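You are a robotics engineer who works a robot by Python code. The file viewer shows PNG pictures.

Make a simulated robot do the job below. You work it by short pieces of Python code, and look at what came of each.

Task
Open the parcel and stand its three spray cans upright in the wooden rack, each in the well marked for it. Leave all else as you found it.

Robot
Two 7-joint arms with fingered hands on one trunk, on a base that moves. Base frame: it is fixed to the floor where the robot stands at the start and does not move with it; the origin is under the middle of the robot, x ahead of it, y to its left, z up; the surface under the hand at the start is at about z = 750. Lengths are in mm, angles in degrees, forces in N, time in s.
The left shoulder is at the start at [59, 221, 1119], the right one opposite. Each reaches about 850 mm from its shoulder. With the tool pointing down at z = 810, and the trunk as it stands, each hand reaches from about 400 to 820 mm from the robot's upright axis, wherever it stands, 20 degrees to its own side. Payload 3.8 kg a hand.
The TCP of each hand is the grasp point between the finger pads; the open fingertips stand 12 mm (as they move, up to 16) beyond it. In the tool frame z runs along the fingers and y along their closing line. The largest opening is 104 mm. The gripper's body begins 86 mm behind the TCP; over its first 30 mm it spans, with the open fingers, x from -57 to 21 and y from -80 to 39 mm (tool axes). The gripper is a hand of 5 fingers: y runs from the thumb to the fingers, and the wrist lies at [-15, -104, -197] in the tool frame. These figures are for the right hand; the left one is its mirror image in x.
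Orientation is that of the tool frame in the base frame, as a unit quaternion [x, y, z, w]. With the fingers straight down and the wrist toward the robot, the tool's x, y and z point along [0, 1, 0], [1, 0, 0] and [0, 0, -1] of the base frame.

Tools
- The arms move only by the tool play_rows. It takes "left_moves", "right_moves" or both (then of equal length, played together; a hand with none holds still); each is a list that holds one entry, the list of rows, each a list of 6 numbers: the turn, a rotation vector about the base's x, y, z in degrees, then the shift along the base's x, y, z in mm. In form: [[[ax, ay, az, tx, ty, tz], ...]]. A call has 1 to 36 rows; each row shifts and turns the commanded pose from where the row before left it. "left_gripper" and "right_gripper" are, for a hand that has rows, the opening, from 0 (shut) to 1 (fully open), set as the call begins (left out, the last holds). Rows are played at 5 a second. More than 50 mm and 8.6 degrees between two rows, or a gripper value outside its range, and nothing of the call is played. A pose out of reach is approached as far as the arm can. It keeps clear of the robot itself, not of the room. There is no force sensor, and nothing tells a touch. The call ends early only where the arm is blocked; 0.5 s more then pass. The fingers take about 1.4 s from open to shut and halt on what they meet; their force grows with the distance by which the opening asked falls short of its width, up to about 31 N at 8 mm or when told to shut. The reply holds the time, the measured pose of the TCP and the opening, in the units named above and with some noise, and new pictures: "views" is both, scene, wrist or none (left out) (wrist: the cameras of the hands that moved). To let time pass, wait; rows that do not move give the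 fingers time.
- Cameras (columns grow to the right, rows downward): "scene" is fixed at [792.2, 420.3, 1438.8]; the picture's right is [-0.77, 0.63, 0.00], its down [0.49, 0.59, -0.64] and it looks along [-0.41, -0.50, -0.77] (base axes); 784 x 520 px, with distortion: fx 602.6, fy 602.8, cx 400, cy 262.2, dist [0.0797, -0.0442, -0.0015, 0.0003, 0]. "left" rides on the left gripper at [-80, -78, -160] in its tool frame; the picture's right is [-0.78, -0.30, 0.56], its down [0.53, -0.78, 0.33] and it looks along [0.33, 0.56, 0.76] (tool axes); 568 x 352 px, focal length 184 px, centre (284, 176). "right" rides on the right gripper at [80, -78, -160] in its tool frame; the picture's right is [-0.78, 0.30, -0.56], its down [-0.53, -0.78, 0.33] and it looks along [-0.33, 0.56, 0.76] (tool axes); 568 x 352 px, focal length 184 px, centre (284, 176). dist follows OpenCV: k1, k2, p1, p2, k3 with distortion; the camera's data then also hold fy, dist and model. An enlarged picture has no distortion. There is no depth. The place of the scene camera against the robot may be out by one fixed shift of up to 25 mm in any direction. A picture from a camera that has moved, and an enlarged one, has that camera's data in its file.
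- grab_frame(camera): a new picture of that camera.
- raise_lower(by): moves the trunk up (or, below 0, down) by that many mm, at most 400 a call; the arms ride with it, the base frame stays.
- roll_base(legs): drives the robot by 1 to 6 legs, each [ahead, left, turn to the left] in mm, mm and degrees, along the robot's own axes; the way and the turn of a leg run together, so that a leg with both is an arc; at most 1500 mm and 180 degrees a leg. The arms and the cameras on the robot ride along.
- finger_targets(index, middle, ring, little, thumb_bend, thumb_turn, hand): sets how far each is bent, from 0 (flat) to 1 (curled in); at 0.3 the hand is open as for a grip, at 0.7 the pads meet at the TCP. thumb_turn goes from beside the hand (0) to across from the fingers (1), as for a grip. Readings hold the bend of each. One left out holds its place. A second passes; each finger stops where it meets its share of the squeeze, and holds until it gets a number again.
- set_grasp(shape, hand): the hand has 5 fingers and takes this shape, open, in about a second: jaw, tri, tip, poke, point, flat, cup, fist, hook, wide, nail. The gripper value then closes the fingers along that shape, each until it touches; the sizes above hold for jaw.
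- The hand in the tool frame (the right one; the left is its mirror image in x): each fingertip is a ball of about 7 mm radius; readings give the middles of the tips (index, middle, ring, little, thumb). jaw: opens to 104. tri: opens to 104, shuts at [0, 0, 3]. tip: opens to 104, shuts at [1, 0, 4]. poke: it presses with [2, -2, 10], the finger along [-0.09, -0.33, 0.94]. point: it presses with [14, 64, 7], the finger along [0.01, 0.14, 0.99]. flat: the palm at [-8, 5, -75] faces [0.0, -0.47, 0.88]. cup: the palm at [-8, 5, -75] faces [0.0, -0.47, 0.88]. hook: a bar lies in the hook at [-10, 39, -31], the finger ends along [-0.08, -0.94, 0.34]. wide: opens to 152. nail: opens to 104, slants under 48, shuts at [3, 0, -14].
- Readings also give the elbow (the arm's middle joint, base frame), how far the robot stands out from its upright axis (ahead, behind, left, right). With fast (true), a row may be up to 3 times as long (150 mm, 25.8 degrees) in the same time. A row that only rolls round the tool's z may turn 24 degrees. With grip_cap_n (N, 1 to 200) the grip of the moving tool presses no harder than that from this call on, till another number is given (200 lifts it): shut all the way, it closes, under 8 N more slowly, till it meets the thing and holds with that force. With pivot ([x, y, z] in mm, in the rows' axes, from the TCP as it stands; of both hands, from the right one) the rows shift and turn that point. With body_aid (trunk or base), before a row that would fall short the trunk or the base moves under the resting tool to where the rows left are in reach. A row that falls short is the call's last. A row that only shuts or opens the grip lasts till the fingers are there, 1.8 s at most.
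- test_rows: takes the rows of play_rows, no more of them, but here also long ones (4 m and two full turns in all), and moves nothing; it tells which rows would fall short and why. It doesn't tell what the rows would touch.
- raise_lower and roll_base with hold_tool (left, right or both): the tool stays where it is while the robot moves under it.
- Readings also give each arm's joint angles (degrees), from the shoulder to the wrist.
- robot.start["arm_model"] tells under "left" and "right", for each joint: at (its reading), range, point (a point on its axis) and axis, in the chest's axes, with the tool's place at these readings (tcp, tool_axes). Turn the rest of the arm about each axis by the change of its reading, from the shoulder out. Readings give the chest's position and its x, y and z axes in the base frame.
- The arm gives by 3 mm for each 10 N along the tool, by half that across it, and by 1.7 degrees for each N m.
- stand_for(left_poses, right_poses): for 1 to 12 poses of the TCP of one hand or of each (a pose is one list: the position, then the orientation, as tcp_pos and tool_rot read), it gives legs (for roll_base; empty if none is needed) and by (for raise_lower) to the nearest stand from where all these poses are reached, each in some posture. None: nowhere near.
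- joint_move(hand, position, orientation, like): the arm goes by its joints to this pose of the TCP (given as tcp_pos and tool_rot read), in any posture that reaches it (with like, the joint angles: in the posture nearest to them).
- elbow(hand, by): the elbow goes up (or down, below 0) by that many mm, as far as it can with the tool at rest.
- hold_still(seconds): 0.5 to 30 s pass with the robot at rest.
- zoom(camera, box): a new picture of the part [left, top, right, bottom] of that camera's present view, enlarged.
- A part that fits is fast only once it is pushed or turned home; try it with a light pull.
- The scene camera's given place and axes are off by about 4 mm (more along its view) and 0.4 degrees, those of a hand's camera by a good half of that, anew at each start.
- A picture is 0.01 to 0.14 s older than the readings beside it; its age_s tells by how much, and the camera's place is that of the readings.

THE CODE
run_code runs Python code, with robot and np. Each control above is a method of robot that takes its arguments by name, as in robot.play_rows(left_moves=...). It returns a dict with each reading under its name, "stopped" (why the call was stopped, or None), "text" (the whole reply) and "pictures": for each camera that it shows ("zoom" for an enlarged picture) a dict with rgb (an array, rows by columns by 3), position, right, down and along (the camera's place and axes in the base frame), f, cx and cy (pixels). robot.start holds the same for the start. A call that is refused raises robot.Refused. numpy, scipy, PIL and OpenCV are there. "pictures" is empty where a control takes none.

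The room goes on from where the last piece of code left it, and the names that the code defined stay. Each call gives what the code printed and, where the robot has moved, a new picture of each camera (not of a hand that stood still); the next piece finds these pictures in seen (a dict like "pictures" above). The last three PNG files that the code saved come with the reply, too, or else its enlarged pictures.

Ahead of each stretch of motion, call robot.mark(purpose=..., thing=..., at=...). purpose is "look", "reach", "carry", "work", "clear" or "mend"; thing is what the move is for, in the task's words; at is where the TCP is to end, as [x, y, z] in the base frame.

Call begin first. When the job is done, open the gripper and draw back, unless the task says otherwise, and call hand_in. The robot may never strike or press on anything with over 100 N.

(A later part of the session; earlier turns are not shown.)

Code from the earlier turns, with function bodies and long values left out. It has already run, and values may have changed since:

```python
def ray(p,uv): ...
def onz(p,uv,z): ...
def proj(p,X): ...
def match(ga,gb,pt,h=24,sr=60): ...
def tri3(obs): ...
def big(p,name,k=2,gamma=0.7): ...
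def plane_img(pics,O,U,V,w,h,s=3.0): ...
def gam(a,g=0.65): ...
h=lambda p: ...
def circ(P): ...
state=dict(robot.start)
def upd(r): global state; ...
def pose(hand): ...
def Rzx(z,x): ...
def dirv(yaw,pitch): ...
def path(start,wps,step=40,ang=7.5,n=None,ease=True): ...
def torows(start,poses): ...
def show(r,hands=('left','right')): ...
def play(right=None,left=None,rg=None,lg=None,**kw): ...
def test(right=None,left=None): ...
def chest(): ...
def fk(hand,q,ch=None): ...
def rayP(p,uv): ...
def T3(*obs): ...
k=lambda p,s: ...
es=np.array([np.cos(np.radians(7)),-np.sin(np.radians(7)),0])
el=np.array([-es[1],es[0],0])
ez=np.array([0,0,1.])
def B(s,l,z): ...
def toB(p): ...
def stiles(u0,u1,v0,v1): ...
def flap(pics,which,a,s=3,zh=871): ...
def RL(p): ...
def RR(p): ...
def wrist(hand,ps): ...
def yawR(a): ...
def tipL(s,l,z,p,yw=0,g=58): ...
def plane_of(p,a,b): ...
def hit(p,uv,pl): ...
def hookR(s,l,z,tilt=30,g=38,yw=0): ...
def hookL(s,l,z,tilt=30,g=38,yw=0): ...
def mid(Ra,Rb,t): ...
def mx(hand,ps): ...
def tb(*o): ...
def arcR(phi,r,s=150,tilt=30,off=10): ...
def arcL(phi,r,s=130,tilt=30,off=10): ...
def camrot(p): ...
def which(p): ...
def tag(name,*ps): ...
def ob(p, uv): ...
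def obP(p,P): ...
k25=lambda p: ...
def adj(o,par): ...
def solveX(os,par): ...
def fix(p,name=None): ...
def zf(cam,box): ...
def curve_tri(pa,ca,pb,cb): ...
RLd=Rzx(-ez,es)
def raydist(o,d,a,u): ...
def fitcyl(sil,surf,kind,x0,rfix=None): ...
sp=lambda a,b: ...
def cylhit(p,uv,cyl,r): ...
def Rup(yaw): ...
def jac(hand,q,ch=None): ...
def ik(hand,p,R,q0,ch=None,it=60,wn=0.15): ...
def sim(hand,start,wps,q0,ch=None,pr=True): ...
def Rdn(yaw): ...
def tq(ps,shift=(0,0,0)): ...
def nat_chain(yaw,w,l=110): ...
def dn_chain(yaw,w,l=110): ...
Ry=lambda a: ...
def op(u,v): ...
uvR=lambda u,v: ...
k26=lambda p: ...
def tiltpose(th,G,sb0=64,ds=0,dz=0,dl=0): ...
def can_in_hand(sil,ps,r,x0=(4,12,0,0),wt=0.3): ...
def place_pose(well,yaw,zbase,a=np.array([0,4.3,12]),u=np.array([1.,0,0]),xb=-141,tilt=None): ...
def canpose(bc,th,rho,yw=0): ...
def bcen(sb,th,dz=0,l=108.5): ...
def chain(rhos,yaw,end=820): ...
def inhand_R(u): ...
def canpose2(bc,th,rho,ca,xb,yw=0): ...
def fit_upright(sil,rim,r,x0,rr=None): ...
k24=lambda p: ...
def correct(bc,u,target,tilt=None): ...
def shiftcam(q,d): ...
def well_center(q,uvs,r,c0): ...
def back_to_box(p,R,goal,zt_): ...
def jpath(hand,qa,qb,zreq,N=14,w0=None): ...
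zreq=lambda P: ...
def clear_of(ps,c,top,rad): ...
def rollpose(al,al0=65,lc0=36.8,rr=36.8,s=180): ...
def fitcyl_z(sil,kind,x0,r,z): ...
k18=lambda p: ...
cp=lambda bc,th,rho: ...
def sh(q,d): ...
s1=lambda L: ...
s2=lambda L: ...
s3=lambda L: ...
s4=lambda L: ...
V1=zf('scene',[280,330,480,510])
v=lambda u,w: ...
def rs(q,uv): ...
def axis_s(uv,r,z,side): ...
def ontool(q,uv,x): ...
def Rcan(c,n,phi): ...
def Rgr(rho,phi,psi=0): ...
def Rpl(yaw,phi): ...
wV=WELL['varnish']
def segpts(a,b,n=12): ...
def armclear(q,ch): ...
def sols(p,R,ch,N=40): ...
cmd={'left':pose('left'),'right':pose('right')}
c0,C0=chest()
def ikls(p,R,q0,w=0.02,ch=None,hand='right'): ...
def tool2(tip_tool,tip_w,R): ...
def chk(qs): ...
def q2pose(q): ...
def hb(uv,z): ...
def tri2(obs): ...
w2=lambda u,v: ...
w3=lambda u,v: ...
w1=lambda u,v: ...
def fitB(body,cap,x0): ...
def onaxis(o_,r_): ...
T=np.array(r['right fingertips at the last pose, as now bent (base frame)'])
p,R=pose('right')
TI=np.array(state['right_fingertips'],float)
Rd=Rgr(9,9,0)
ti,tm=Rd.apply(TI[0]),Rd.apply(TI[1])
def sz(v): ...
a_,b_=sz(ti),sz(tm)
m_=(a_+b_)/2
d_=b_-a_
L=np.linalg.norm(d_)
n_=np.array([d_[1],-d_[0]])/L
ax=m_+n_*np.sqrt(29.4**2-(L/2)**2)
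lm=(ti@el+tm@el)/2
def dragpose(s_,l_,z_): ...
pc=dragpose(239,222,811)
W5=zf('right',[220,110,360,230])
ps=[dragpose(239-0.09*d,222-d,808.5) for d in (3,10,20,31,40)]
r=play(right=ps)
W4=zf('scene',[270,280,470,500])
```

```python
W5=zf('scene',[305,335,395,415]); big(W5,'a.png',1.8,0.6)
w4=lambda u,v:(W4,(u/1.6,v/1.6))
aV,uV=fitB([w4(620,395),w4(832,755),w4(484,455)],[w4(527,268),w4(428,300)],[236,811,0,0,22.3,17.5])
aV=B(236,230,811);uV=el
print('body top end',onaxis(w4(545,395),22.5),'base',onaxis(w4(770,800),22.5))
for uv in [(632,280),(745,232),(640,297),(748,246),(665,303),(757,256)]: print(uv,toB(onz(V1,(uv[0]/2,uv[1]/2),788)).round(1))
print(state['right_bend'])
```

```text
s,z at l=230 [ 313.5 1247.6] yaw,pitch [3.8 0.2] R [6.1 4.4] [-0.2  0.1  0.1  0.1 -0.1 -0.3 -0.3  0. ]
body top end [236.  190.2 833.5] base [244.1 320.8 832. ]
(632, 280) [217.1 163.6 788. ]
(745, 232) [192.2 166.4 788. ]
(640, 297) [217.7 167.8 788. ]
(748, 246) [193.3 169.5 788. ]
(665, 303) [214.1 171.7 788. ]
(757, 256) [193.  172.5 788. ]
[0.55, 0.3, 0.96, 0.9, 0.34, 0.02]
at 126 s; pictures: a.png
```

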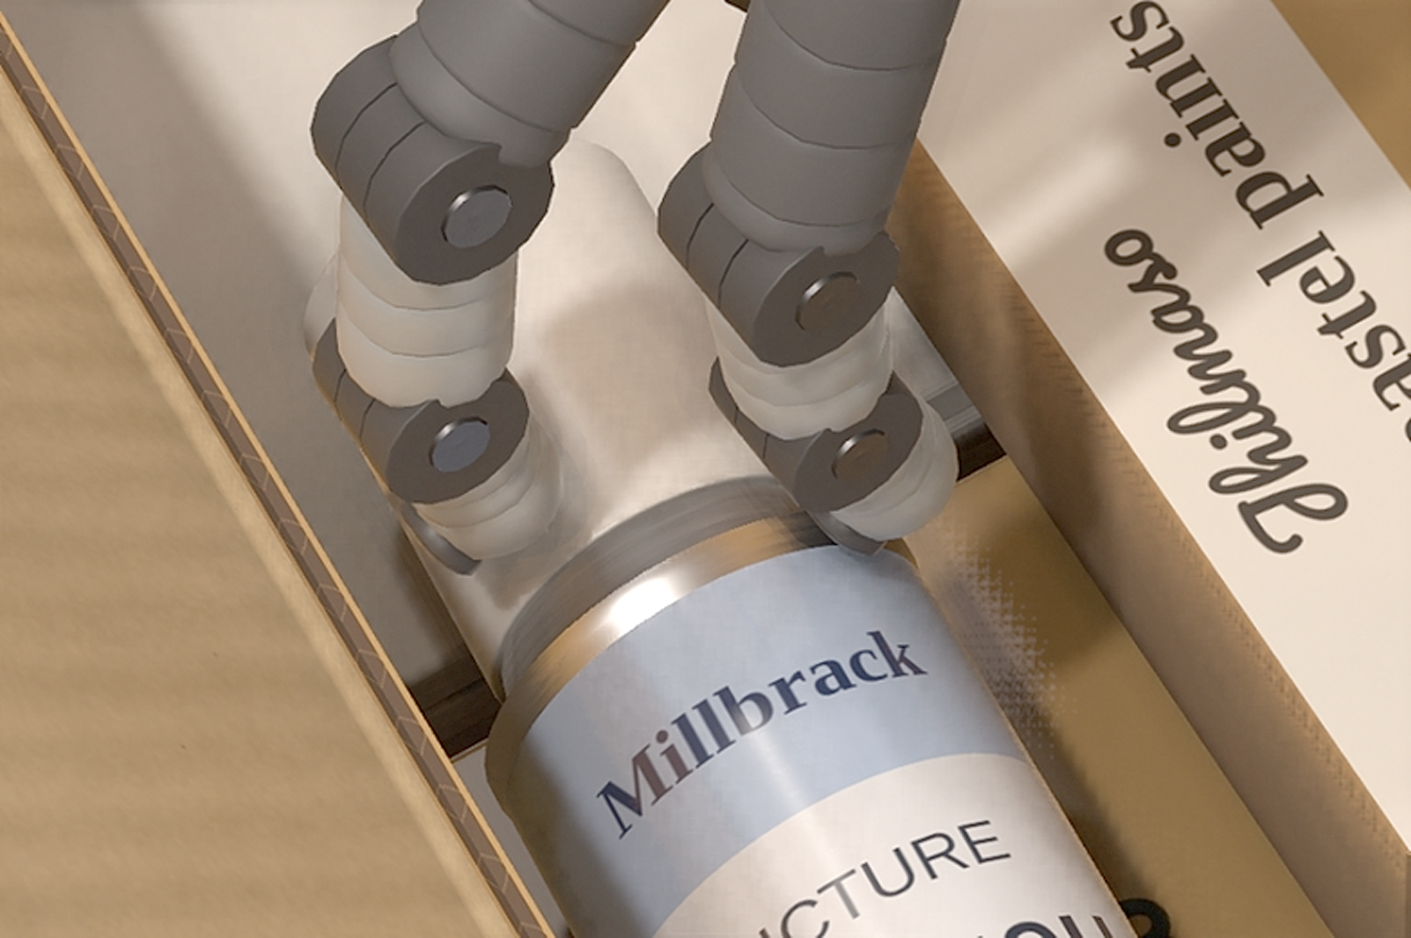

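```python
L1=fix(robot.grab_frame(camera='left')['pictures']['left'],'left');big(L1,'a.png',2.4,0.7)
print('fan base',onz(L1,(550,290),0))
S1=zf('scene',[340,330,760,520]);big(S1,'b.png',2,0.7)
Rp=Rgr(9,12,0);tI=np.array([6.4,59,3.])
def pushpose(s_,l_,z_,R=None):
    R=Rp if R is None else R
    return (B(s_,l_,z_)-R.apply(tI),R)
qn=np.array(state['right_joint angles'])
for dy in (0,80,120):
    ch=(c0+np.array([0,dy,0]),C0)
    for nm,(p_,R_),g in [('push0',pushpose(240,324,836),qn),('grip',(B(210,115,810),Rgr(15,18,-12)),qn),('place',(np.array([wV[0],wV[1],862]),Rpl(-25,18)),np.array([42,78,-117,107,-84,-60,74.]))]:
        q,e=ikls(p_,R_,g,ch=ch);print(dy,nm,q.round(),round(e,1),jac('right',q,ch)[3][3].round(),round(armclear(q,ch)))
    q,e=ikls(B(100,200,845),RLd,np.array(state['left_joint angles']),ch=ch,hand='left');print(dy,'sheet',q.round(),round(e,1))
```

```text
fan base [121.6 949.3   0. ]
0 push0 [ 56. -23. -94.  17.  15. -35.  94.] 3.1 [ 224.   30. 1159.] 117
0 grip [  65.   16. -115.   64.    3.  -47.  134.] 0.0 [ 267. -168. 1170.] 99
0 place [  42.   78. -117.  107.  -84.  -60.   74.] 0.0 [  62. -392. 1235.] 134
0 sheet [-66. 147.  30. 105. 164. -12. -97.] 136.8
80 push0 [  67.   -2. -115.   50.   25.  -41.  111.] 0.0 [ 277.    3. 1181.] 115
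80 grip [  65.   28. -114.   70.   -3.  -42.  135.] 0.0 [ 252. -145. 1178.] 99
80 place [  43.   83. -117.   97.  -94.  -59.   89.] 0.0 [  47. -318. 1252.] 134
80 sheet [-66. 147.  34. 109. 164.  -8. -94.] 175.9
120 push0 [  68.    7. -113.   58.   21.  -42.  111.] 0.0 [ 280.    2. 1183.] 115
120 grip [  64.   33. -112.   72.   -6.  -39.  136.] 0.0 [ 241. -129. 1181.] 99
120 place [  44.   83. -118.   91.  -98.  -60.   97.] 0.0 [  45. -279. 1255.] 134
120 sheet [-66. 147.  36. 111. 164.  -7. -93.] 198.4
at 126 s; pictures: a.png, b.png
```

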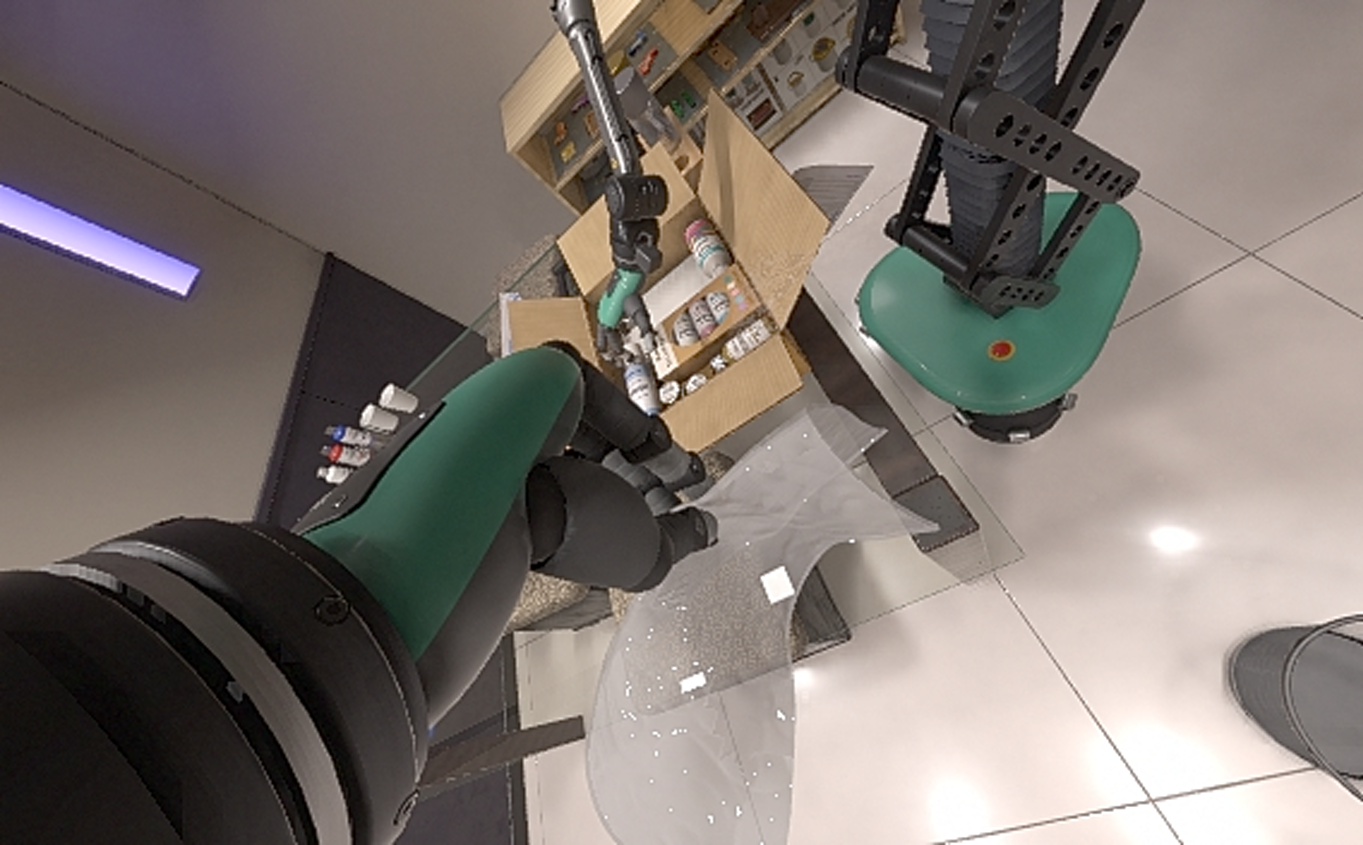

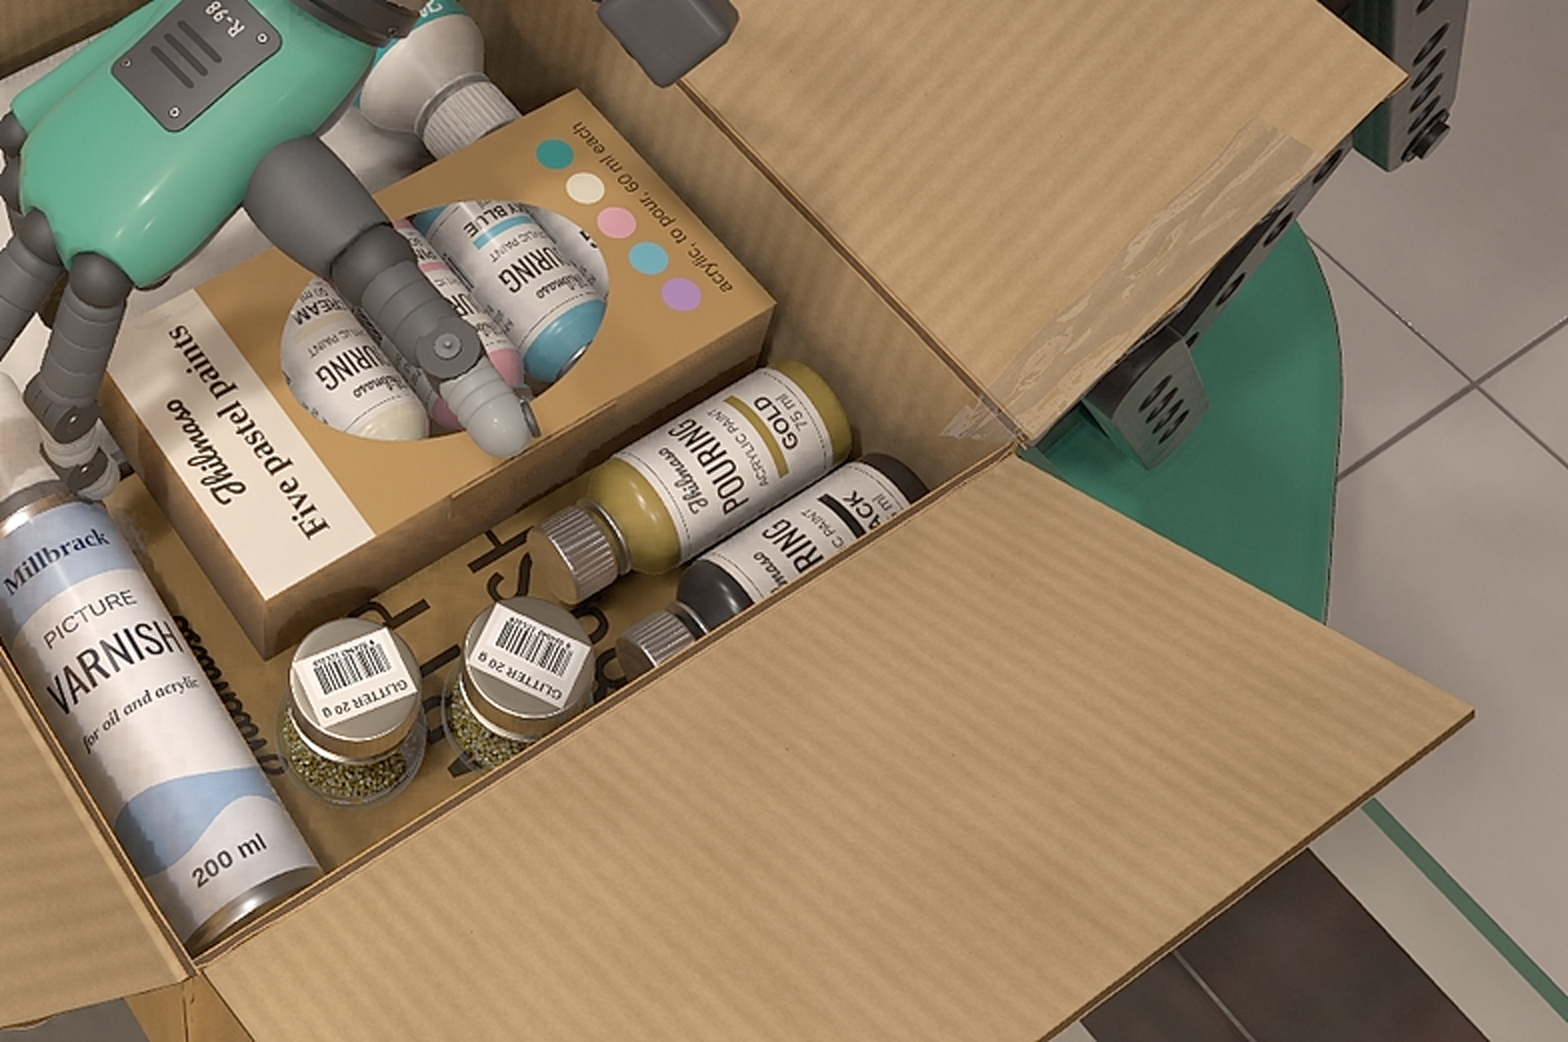

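```python
P,e=tri2([w2(360,520),w3(1040,655)]);print('jar lid',toB(P),e)
P,e=tri2([(S1,(1473/2,712/2)),(L1,(803/2.4,385/2.4))]);print('left flap corner',toB(P),e)
p,R=cmd['right']
Rp=Rgr(8,9,0);tI=np.array([6.2,35,4.])
robot.mark(purpose='mend',thing='varnish spray can',at=list(pushpose(238,324,836)[0]))
tgt=(p+ez*42+el*30-es*2+Rd.apply([0,12,0]),Rp)
ps=path((p,R),[(p+ez*18+el*3,R),tgt],step=25)
print(tq(ps))
r=play(right=ps)
r=upd(robot.finger_targets(index=0.48,middle=1.0,ring=1.0,little=1.0,hand='right'))
r=upd(robot.roll_base(legs=[[0,100,0]],hold_tool='left'));print(r['text'])
cmd={'left':pose('left'),'right':pose('right')};c0,C0=chest()
```

```text
jar lid [185.4 279.7 828.8] [np.float64(0.6), np.float64(0.6)]
left flap corner [  7.  458.8 929.5] [np.float64(1.0), np.float64(1.0)]
ok
right err [ 1.1 -0.9  0.1] 0.3
t 126.9 stopped None
right [588.8, 153.2, 875.6] [0.742, 0.662, 0.106, 0.002] open 128.9 q [75.3, 5.4, -114.6, 63.1, 30.9, -48.1, 106.3] elbow [296.0, -112.6, 1215.5]
t: 131.0
left_tcp_pos: [494.5, 560.3, 1144.7]
left_tool_rot: [0.998, -0.06, 0.002, 0.0]
left_opening: 0.0
left_shape: jaw
left_bend: [0.69, 0.7, 0.72, 0.72, 0.69, 1.0]
left_fingertips: [[-6.5, 3.8, 4.1], [13.1, 5.4, 6.0], [26.7, -1.0, 0.8], [42.7, 2.2, -11.8], [0.1, -10.8, 3.2]]
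left_joint angles: [-53.9, 132.0, 32.6, 63.7, 161.4, -83.0, -104.3]
left_elbow: [197.3, 638.7, 1405.4]
right_tcp_pos: [587.2, 253.1, 876.4]
right_tool_rot: [0.742, 0.662, 0.106, 0.002]
right_opening: 131.9
right_shape: fingers
right_bend: [0.48, 1.0, 1.0, 1.0, 0.34, 0.01]
right_fingertips: [[6.1, 35.1, 3.5], [-10.0, -6.5, -58.7], [-25.3, -9.8, -62.3], [-35.9, -9.0, -66.7], [108.3, -27.9, -79.8]]
right_joint angles: [75.5, 5.6, -114.5, 63.6, 30.8, -48.3, 106.4]
right_elbow: [297.8, -10.2, 1216.0]
trunk travel left (down, up): [-378.0, 79.0]
robot x, y, heading: [-2.8, 212.6, -0.2]
stands out: [639.0, 317.0, 506.0, 330.0]
chest position: [-24.9, 209.6, 1308.8]
chest axes: [[0.9998, 0.0003, -0.018], [-0.0003, 1.0, 0.0007], [0.018, -0.0007, 0.9998]]
at 131 s; pictures: scene, right
```

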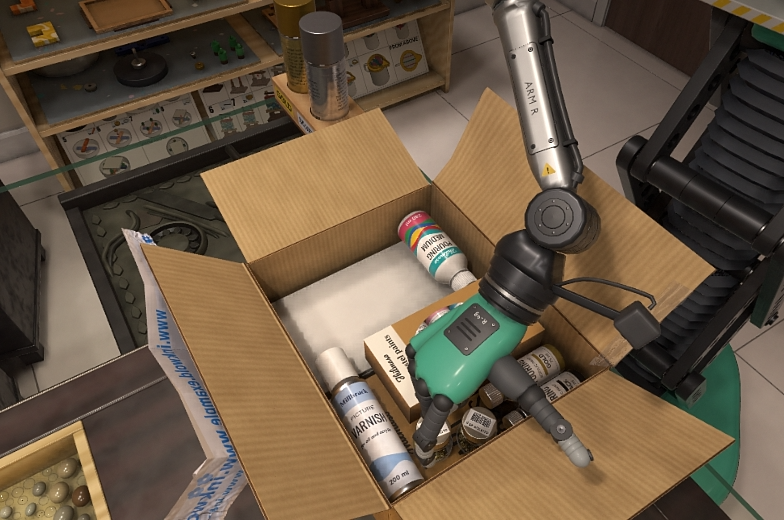

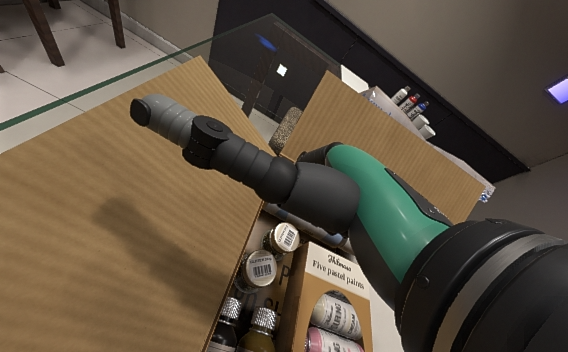

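```python
X1=zf('scene',[300,335,460,520]);big(X1,'a.png',2,0.7)
p,R=pose('right');tip=p+R.apply(state['right_fingertips'][0]);print('tip',toB(tip),np.array(proj(X1,tip))*2)
X2=zf('right',[230,170,380,290]);big(X2,'b.png',2,0.55)
```

```text
tip [219.7 318.4 879. ] [[1060.3  684. ]]
at 131 s; pictures: a.png, b.png
```

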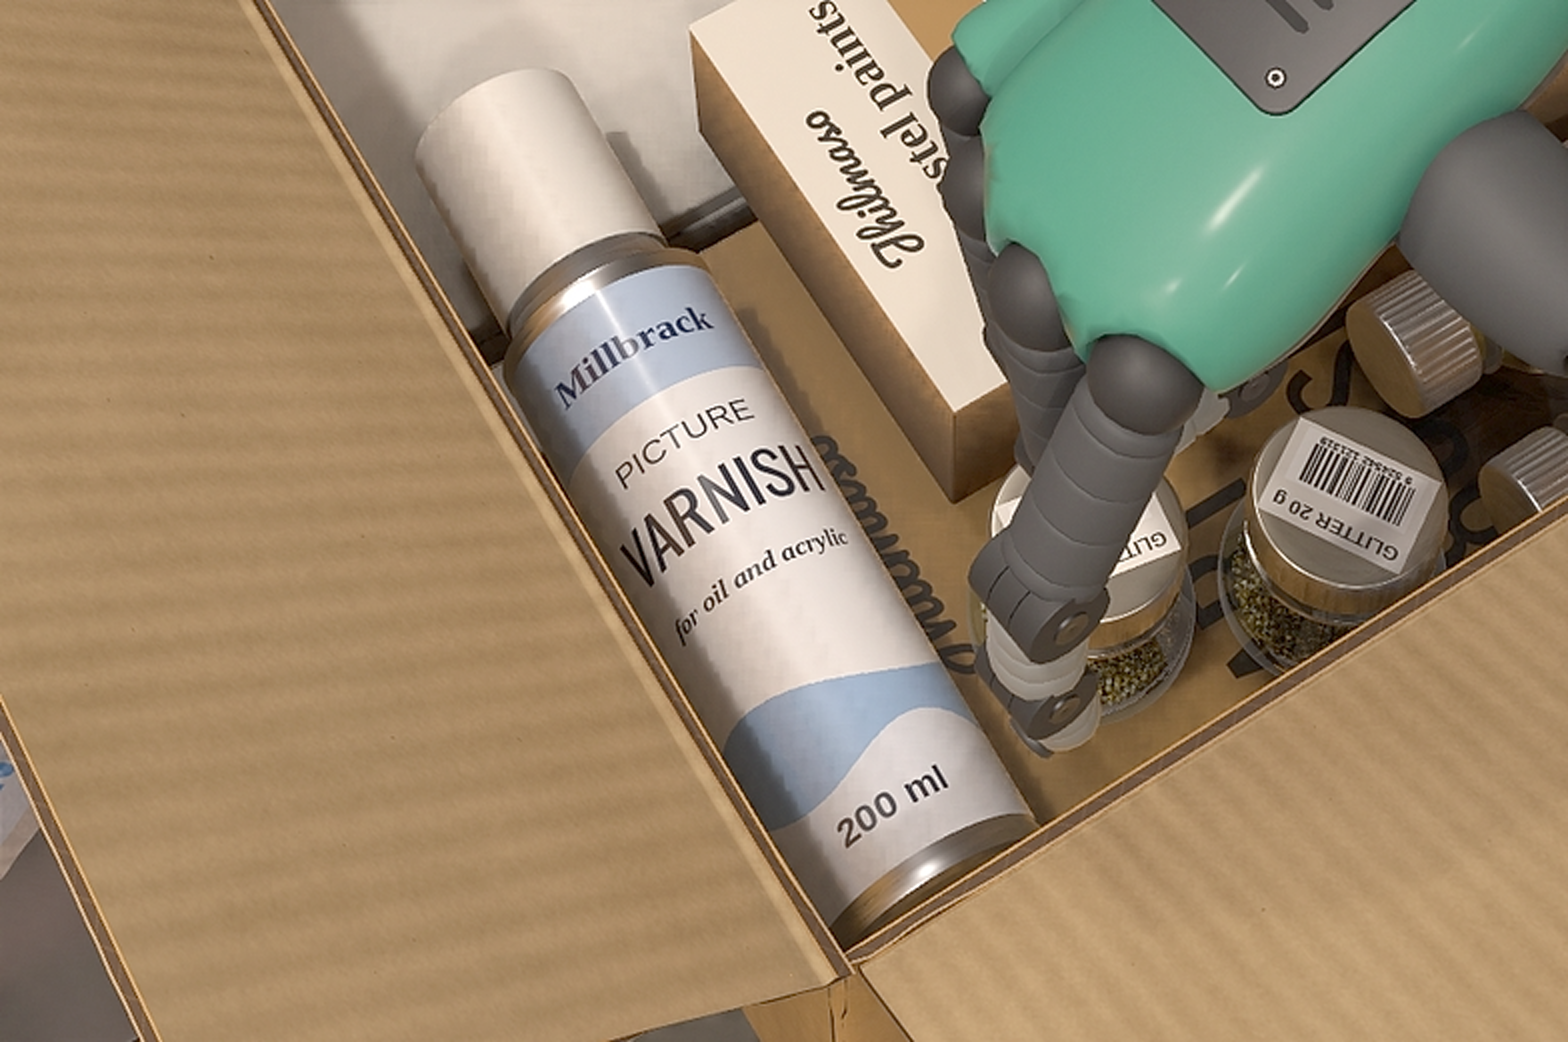

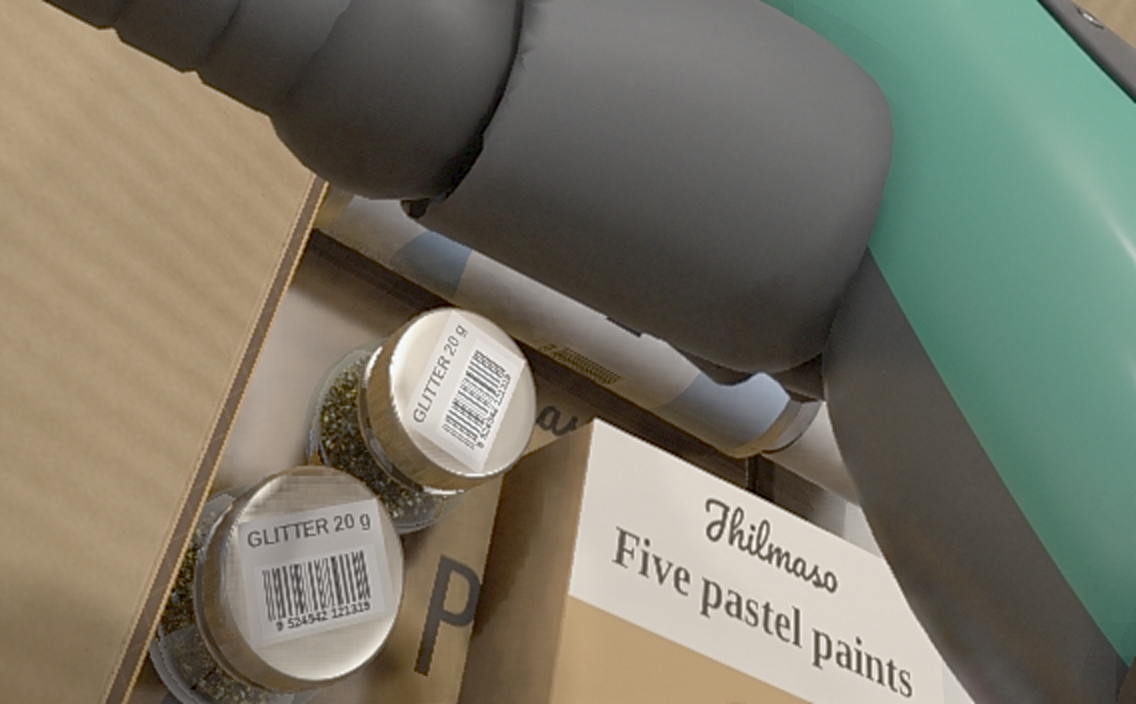

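```python
x1=lambda u,v:(X1,(u/2,v/2));x2=lambda u,v:(X2,(u/2,v/2))
print('set corner hand',toB(onz(*x2(594,421),828)),'scene',toB(onz(*x1(955,412),828)),' before hand',toB(onz(*w2(585,580),828)))
print('jar lid hand',toB(onz(*x2(462,392),829)),' before hand',toB(onz(*w2(360,520),829)))
print('wall hand',toB(onz(*x2(327,180),864.5)),toB(onz(*x2(140,680),864.5)),'scene',toB(onz(*x1(850,950),864.5)),toB(onz(*x1(1560,505),864.5)))
print('tip seen',toB(onz(*x1(1062,713),879)))
for nm,pt in (('DIP',(15,40,-14)),('PIP',(15,43,-43))): print(nm,np.array(proj(X1,p+R.apply(pt)))*2)
print('axis', [toB(onz(*x1(*uv),811)).round(1) for uv in [(715,285),(1032,812),(505,362)]])
def axs(o_,r_,z_=811):
    o,d=ray(*o_);d=toB(o+d)-toB(o);o=toB(o);n=np.array([d[2],0,-d[0]]);n/=np.linalg.norm(n)
    l_=o[1]+d[1]*(z_-o[2])/d[2]
    return [round(o[0]+(sg*r_-n[2]*(z_-o[2]))/n[0],1) for sg in(1,-1)],round(l_)
for uv,r_ in [((715,285),22.4),((1032,812),22.4),((505,362),22.4),((570,85),17.3),((416,160),17.3)]: print(uv,axs(x1(*uv),r_))
aV=B(237,230,811);uV=el;print('base',onaxis(x1(935,878),22.4),'top end',onaxis(x1(590,275),22.4))
```

```text
set corner hand [192.1 245.5 828. ] scene [193.4 247.7 828. ]  before hand [193.7 246.  828. ]
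jar lid hand [184.5 279.1 829. ]  before hand [185.7 279.2 829. ]
wall hand [194.1 330.6 864.5] [109.8 330.7 864.5] scene [268.6 331.7 864.5] [125.1 333.8 864.5]
tip seen [222.2 322.5 879. ]
DIP [[1074.5  673.8]]
PIP [[1070.8  569. ]]
axis [array([213.7, 192. , 811. ]), array([219.5, 313.1, 811. ]), array([256.8, 184.4, 811. ])]
(715, 285) ([np.float64(190.7), np.float64(236.8)], 192)
(1032, 812) ([np.float64(196.5), np.float64(242.5)], 313)
(505, 362) ([np.float64(234.1), np.float64(279.6)], 184)
(570, 85) ([np.float64(197.7), np.float64(233.3)], 136)
(416, 160) ([np.float64(233.0), np.float64(268.2)], 135)
base [244.6 319.9 832.1] top end [238.2 188.3 833.4]
at 131 s; pictures: none, as the robot has not moved
```

```python
tI=np.array(state['right_fingertips'][0]);Rp=cmd['right'][1]
robot.mark(purpose='work',thing='varnish spray can',at=list(pushpose(242,222,825)[0]))
ps=path(cmd['right'],[pushpose(236,320,862),pushpose(241,321.3,843)],step=22)+[pushpose(241,321.5,838.5),pushpose(241,320.5,836),pushpose(241,315,835.5),pushpose(241,308,835.5)]
print(tq(ps))
r=play(right=ps)
X1=zf('scene',[300,335,460,520]);big(X1,'a.png',1.6,0.7);print(state['right_fingertips'][0])
```

```text
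ok
right err [2.9 5.3 7.3] 1.27
t 133.1 stopped None
right [610.0, 245.5, 840.2] [0.738, 0.665, 0.115, 0.006] open 130.7 q [68.4, 1.9, -111.5, 49.6, 26.8, -40.7, 102.9] elbow [281.7, 6.3, 1184.1]
[3.8, 29.1, 4.0]
at 133 s; pictures: scene, right, a.png
```

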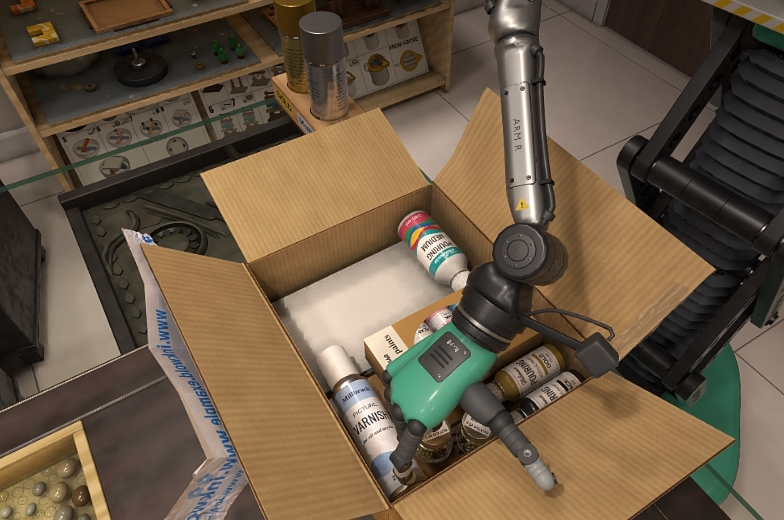

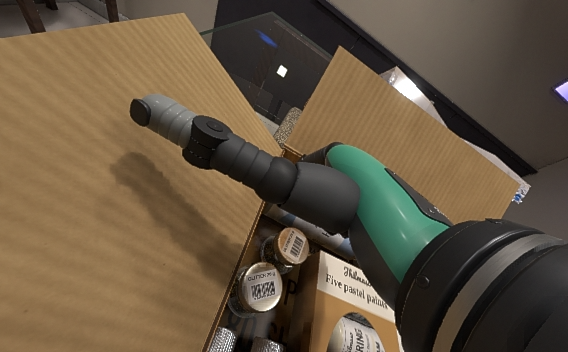

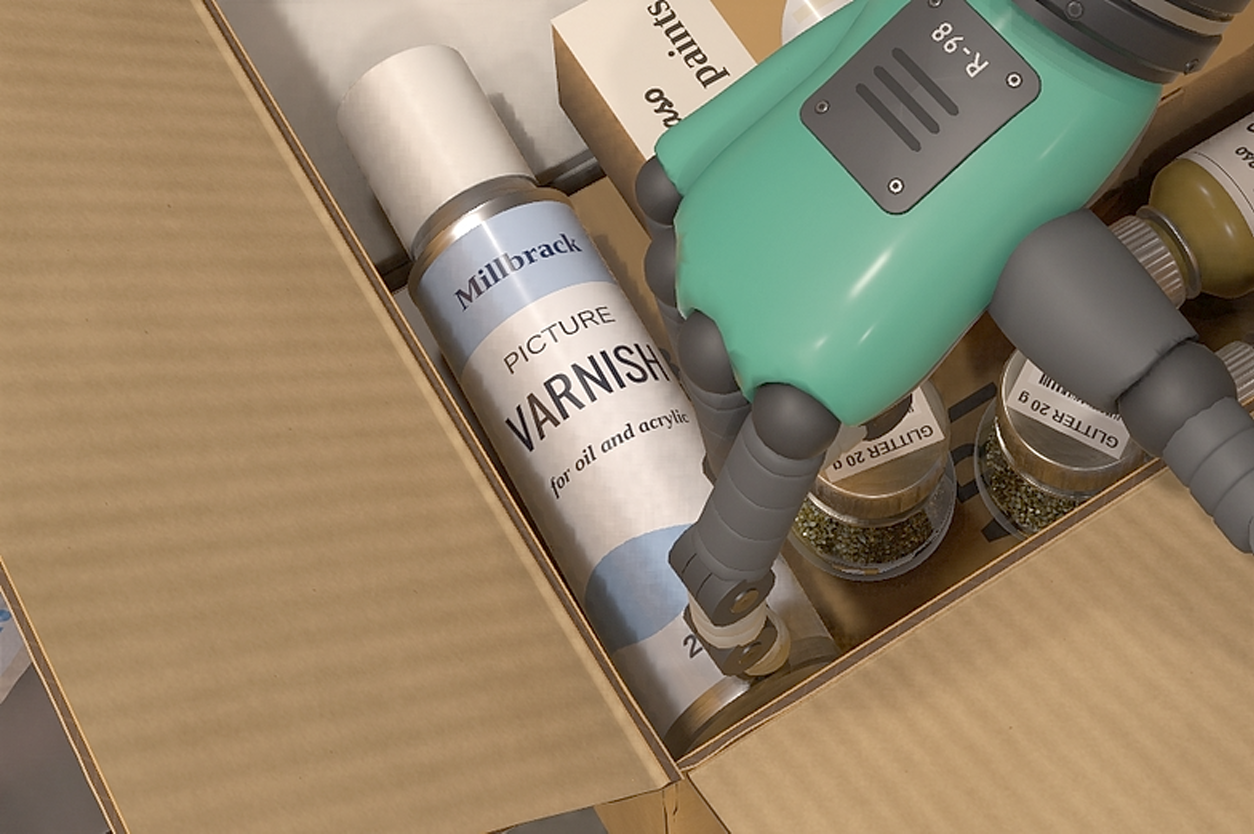

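```python
p,R=pose('right');TI=np.array(state['right_fingertips']);print([toB(p+R.apply(t)).round(1) for t in TI],state['right_bend'])
print('rot err',np.degrees((R*cmd['right'][1].inv()).as_rotvec()))
r=robot.test_rows(right_moves=[[[0,0,0,0,0,0]]]);print([toB(np.array(t)).round(1) for t in r['right fingertips at the last pose, as now bent (base frame)']])
X3=zf('scene',[365,420,465,515]);big(X3,'a.png',1.8,0.55)
X4=zf('right',[100,60,380,300]);big(X4,'b.png',2.2,0.55)
L2=zf('left',[235,110,330,200]);big(L2,'c.png',2.2,0.6)
```

```text
[array([237.4, 311.7, 841.6]), array([192.7, 287.6, 894.7]), array([189.3, 271.9, 895.2]), array([189.8, 260.7, 897.9]), array([164.5, 400.7, 930.9])] [0.53, 1.0, 1.0, 1.0, 0.34, 0.01]
rot err [ 0.3 -1.1  0.5]
[array([247.4, 315.5, 839. ]), array([191.9, 283.5, 887. ]), array([188.7, 268. , 889. ]), array([188.1, 256.8, 891. ]), array([164.8, 397. , 924. ])]
at 135 s; pictures: scene, right, a.png, b.png, c.png
```

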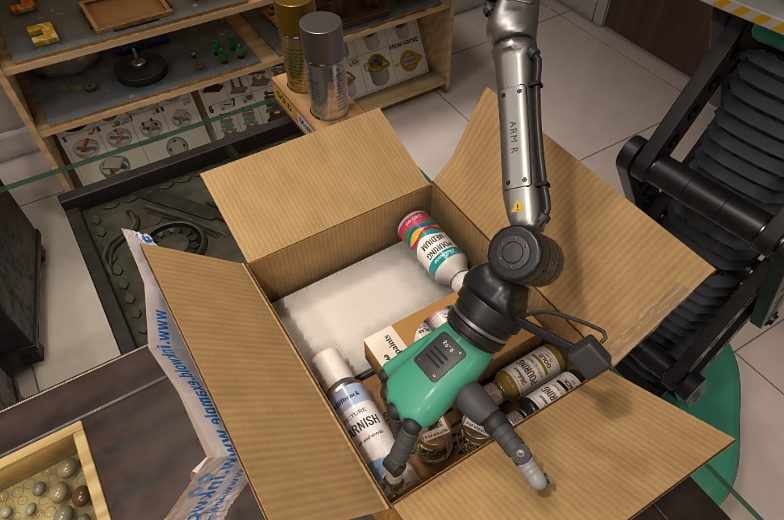

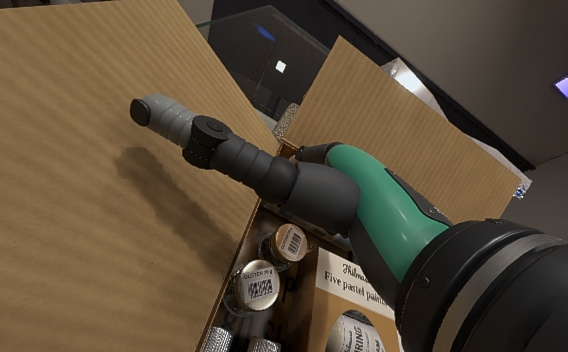

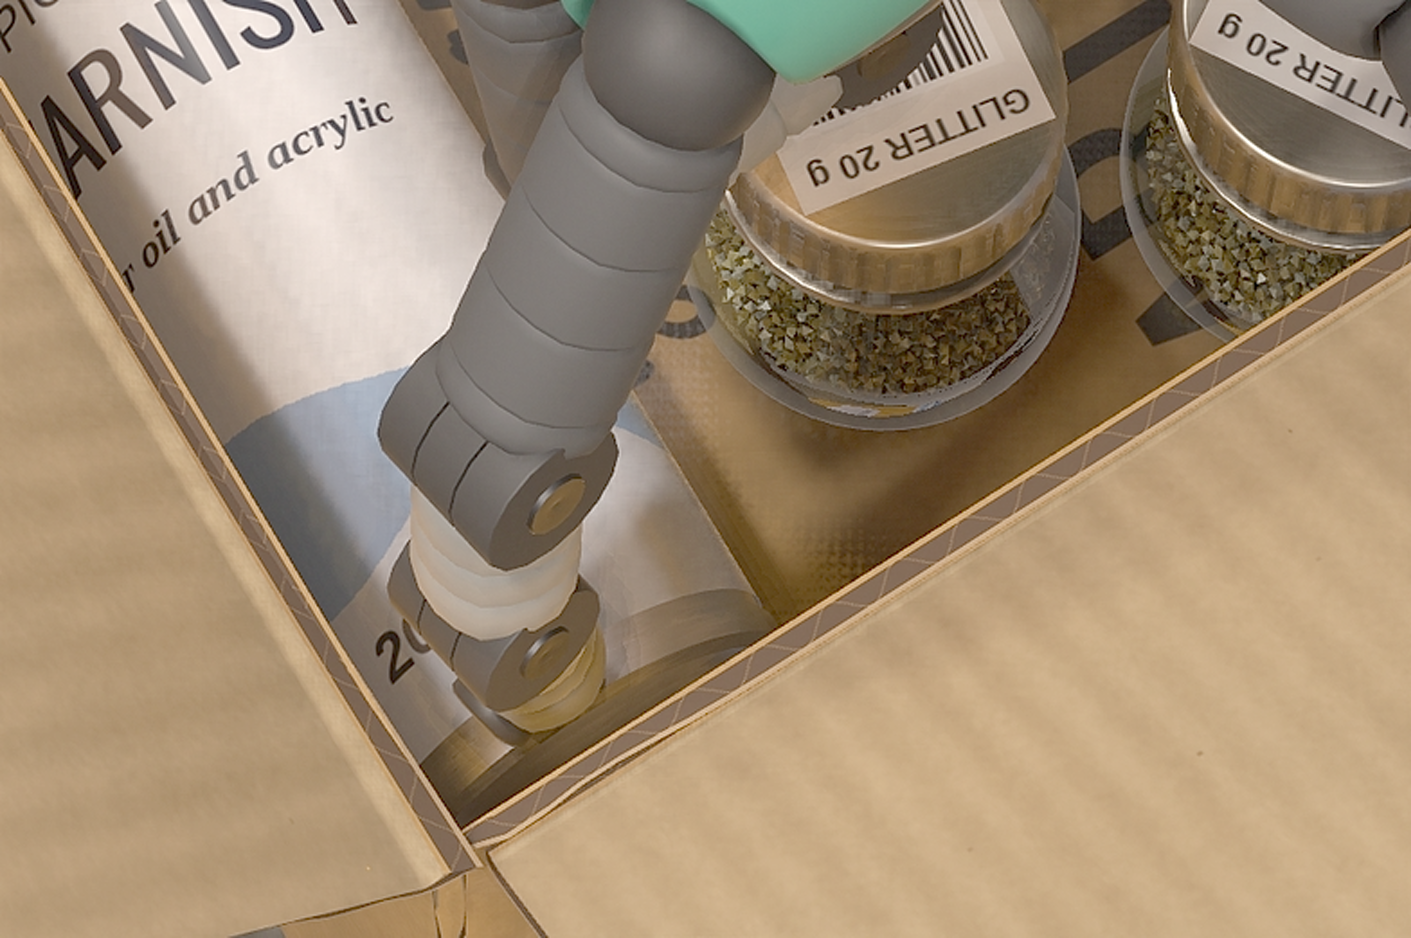

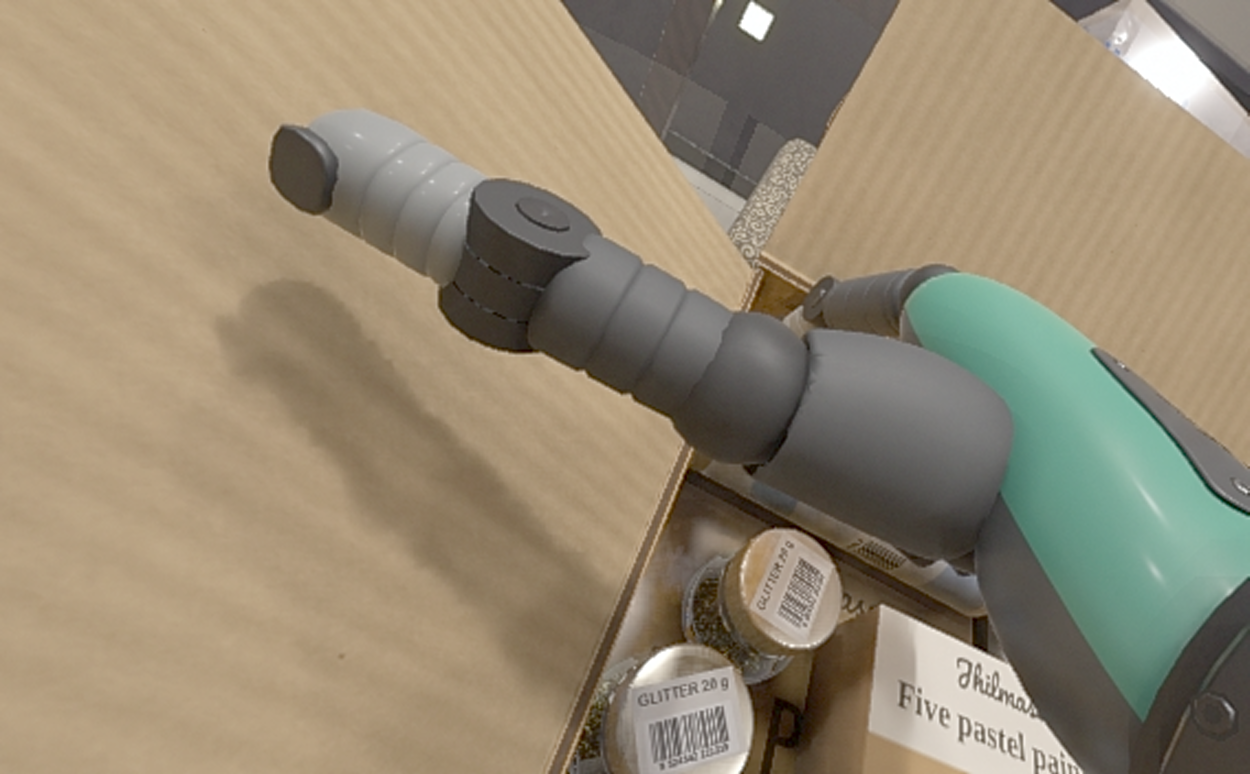

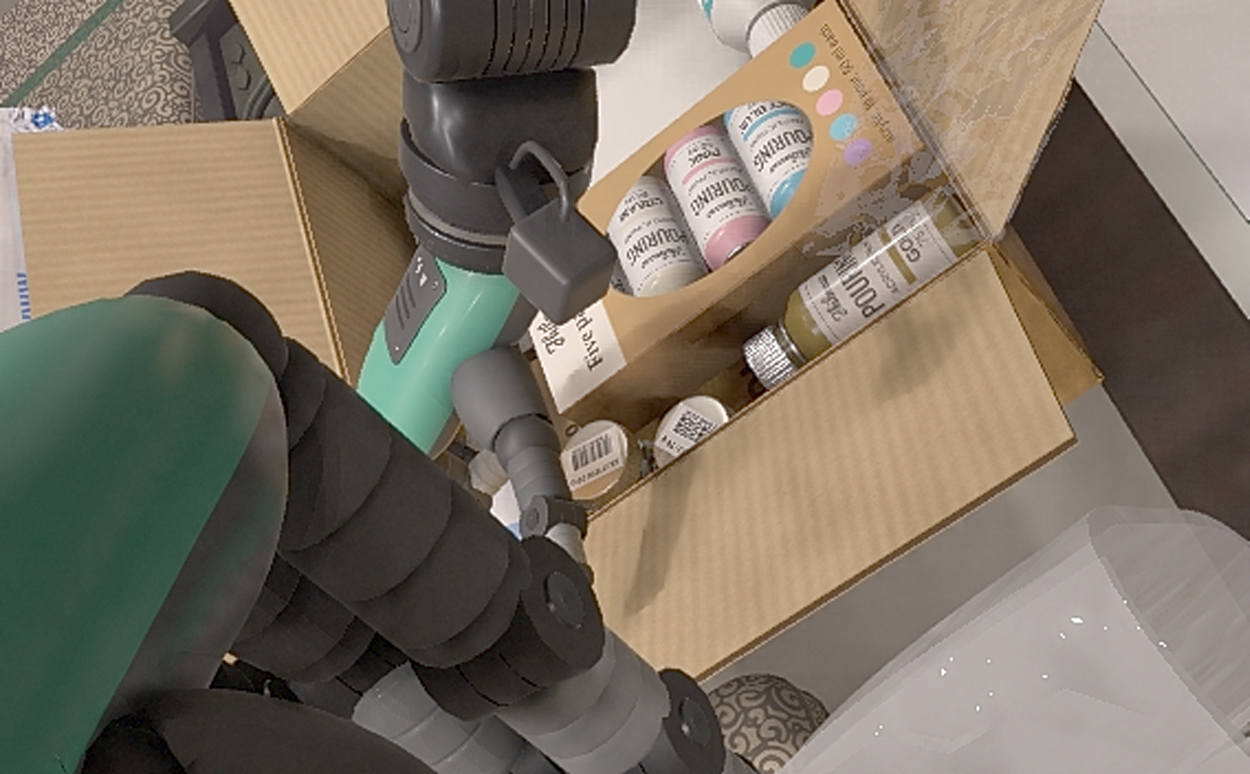

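```python
X1=zf('scene',[300,335,460,520]);big(X1,'a.png',2,0.6)
x3=lambda u,v:(X3,(u/1.8,v/1.8))
for uv,r_ in [((400,20),22.4),((640,400),22.4),((750,595),22.4)]: print(uv,axs(x3(*uv),r_))
aV=B(243,230,811);uV=el
for uv in [(470,790),(620,680),(700,646)]: print('base',onaxis(x3(*uv),22.4))
for uv in [(500,812),(780,622),(1400,238)]: print('wall inner top',toB(onz(*x3(*uv),864.5)).round(1))
print('tip',toB(onz(*x3(552,680),840)))
```

```text
(400, 20) ([np.float64(198.1), np.float64(244.1)], 240)
(640, 400) ([np.float64(199.2), np.float64(245.2)], 289)
(750, 595) ([np.float64(200.9), np.float64(246.8)], 312)
base [260.4 317.3 825.1]
base [244.1 318.7 833.4]
base [235.5 319.7 832.1]
wall inner top [265.8 332.1 864.5]
wall inner top [234.9 331.4 864.5]
wall inner top [164.2 332.8 864.5]
tip [250.9 317.2 840. ]
at 135 s; pictures: a.png
```

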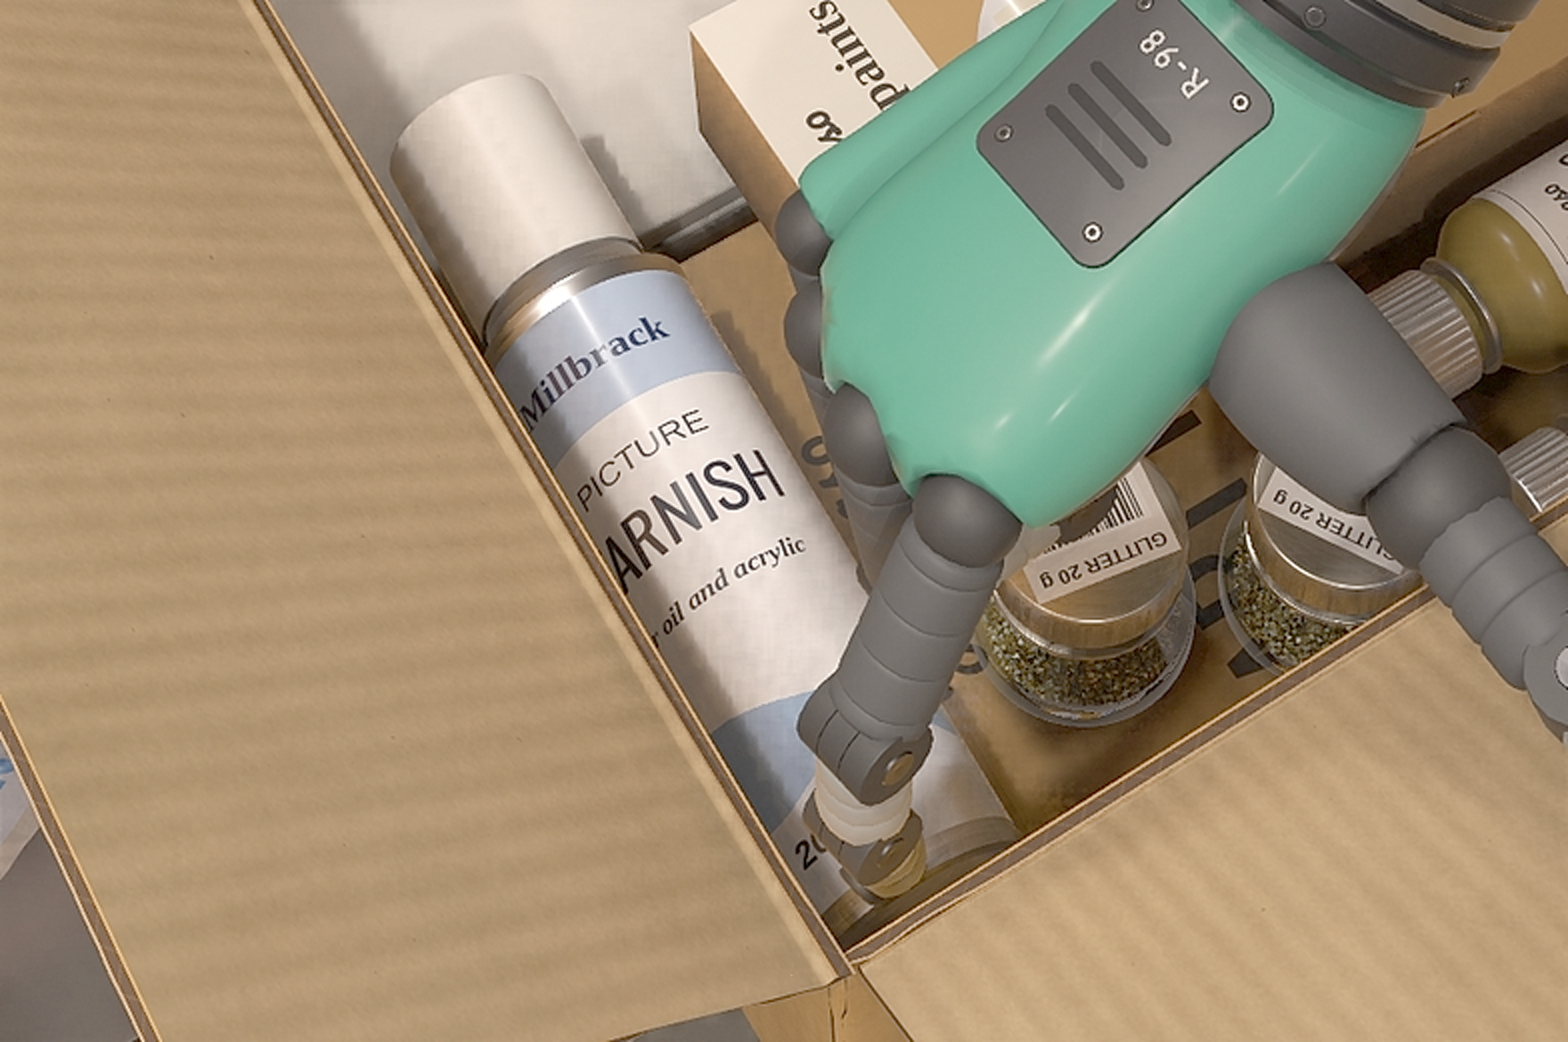

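```python
robot.mark(purpose='mend',thing='varnish spray can',at=list(pushpose(245,300,837)[0]))
ps=[pushpose(243,311,843),pushpose(245,319,847),pushpose(245.5,324,845),pushpose(245.5,324.3,840),pushpose(245.5,324.3,836.5)]
r=play(right=ps)
p,R=pose('right');print(toB(p+R.apply(state['right_fingertips'][0])),state['right_fingertips'][0])
X3=zf('scene',[365,420,465,515]);big(X3,'a.png',1.6,0.55)
```

```text
right err [ 2.5 -4.1  2.5] 0.84
t 136.0 stopped None
right [616.0, 251.7, 836.4] [0.746, 0.657, 0.109, 0.004] open 125.7 q [65.1, -1.8, -106.7, 42.2, 26.8, -40.3, 97.9] elbow [272.8, 26.2, 1174.2]
[246.6 325.4 843.5] [12.1, 33.8, -0.2]
at 136 s; pictures: scene, right, a.png
```

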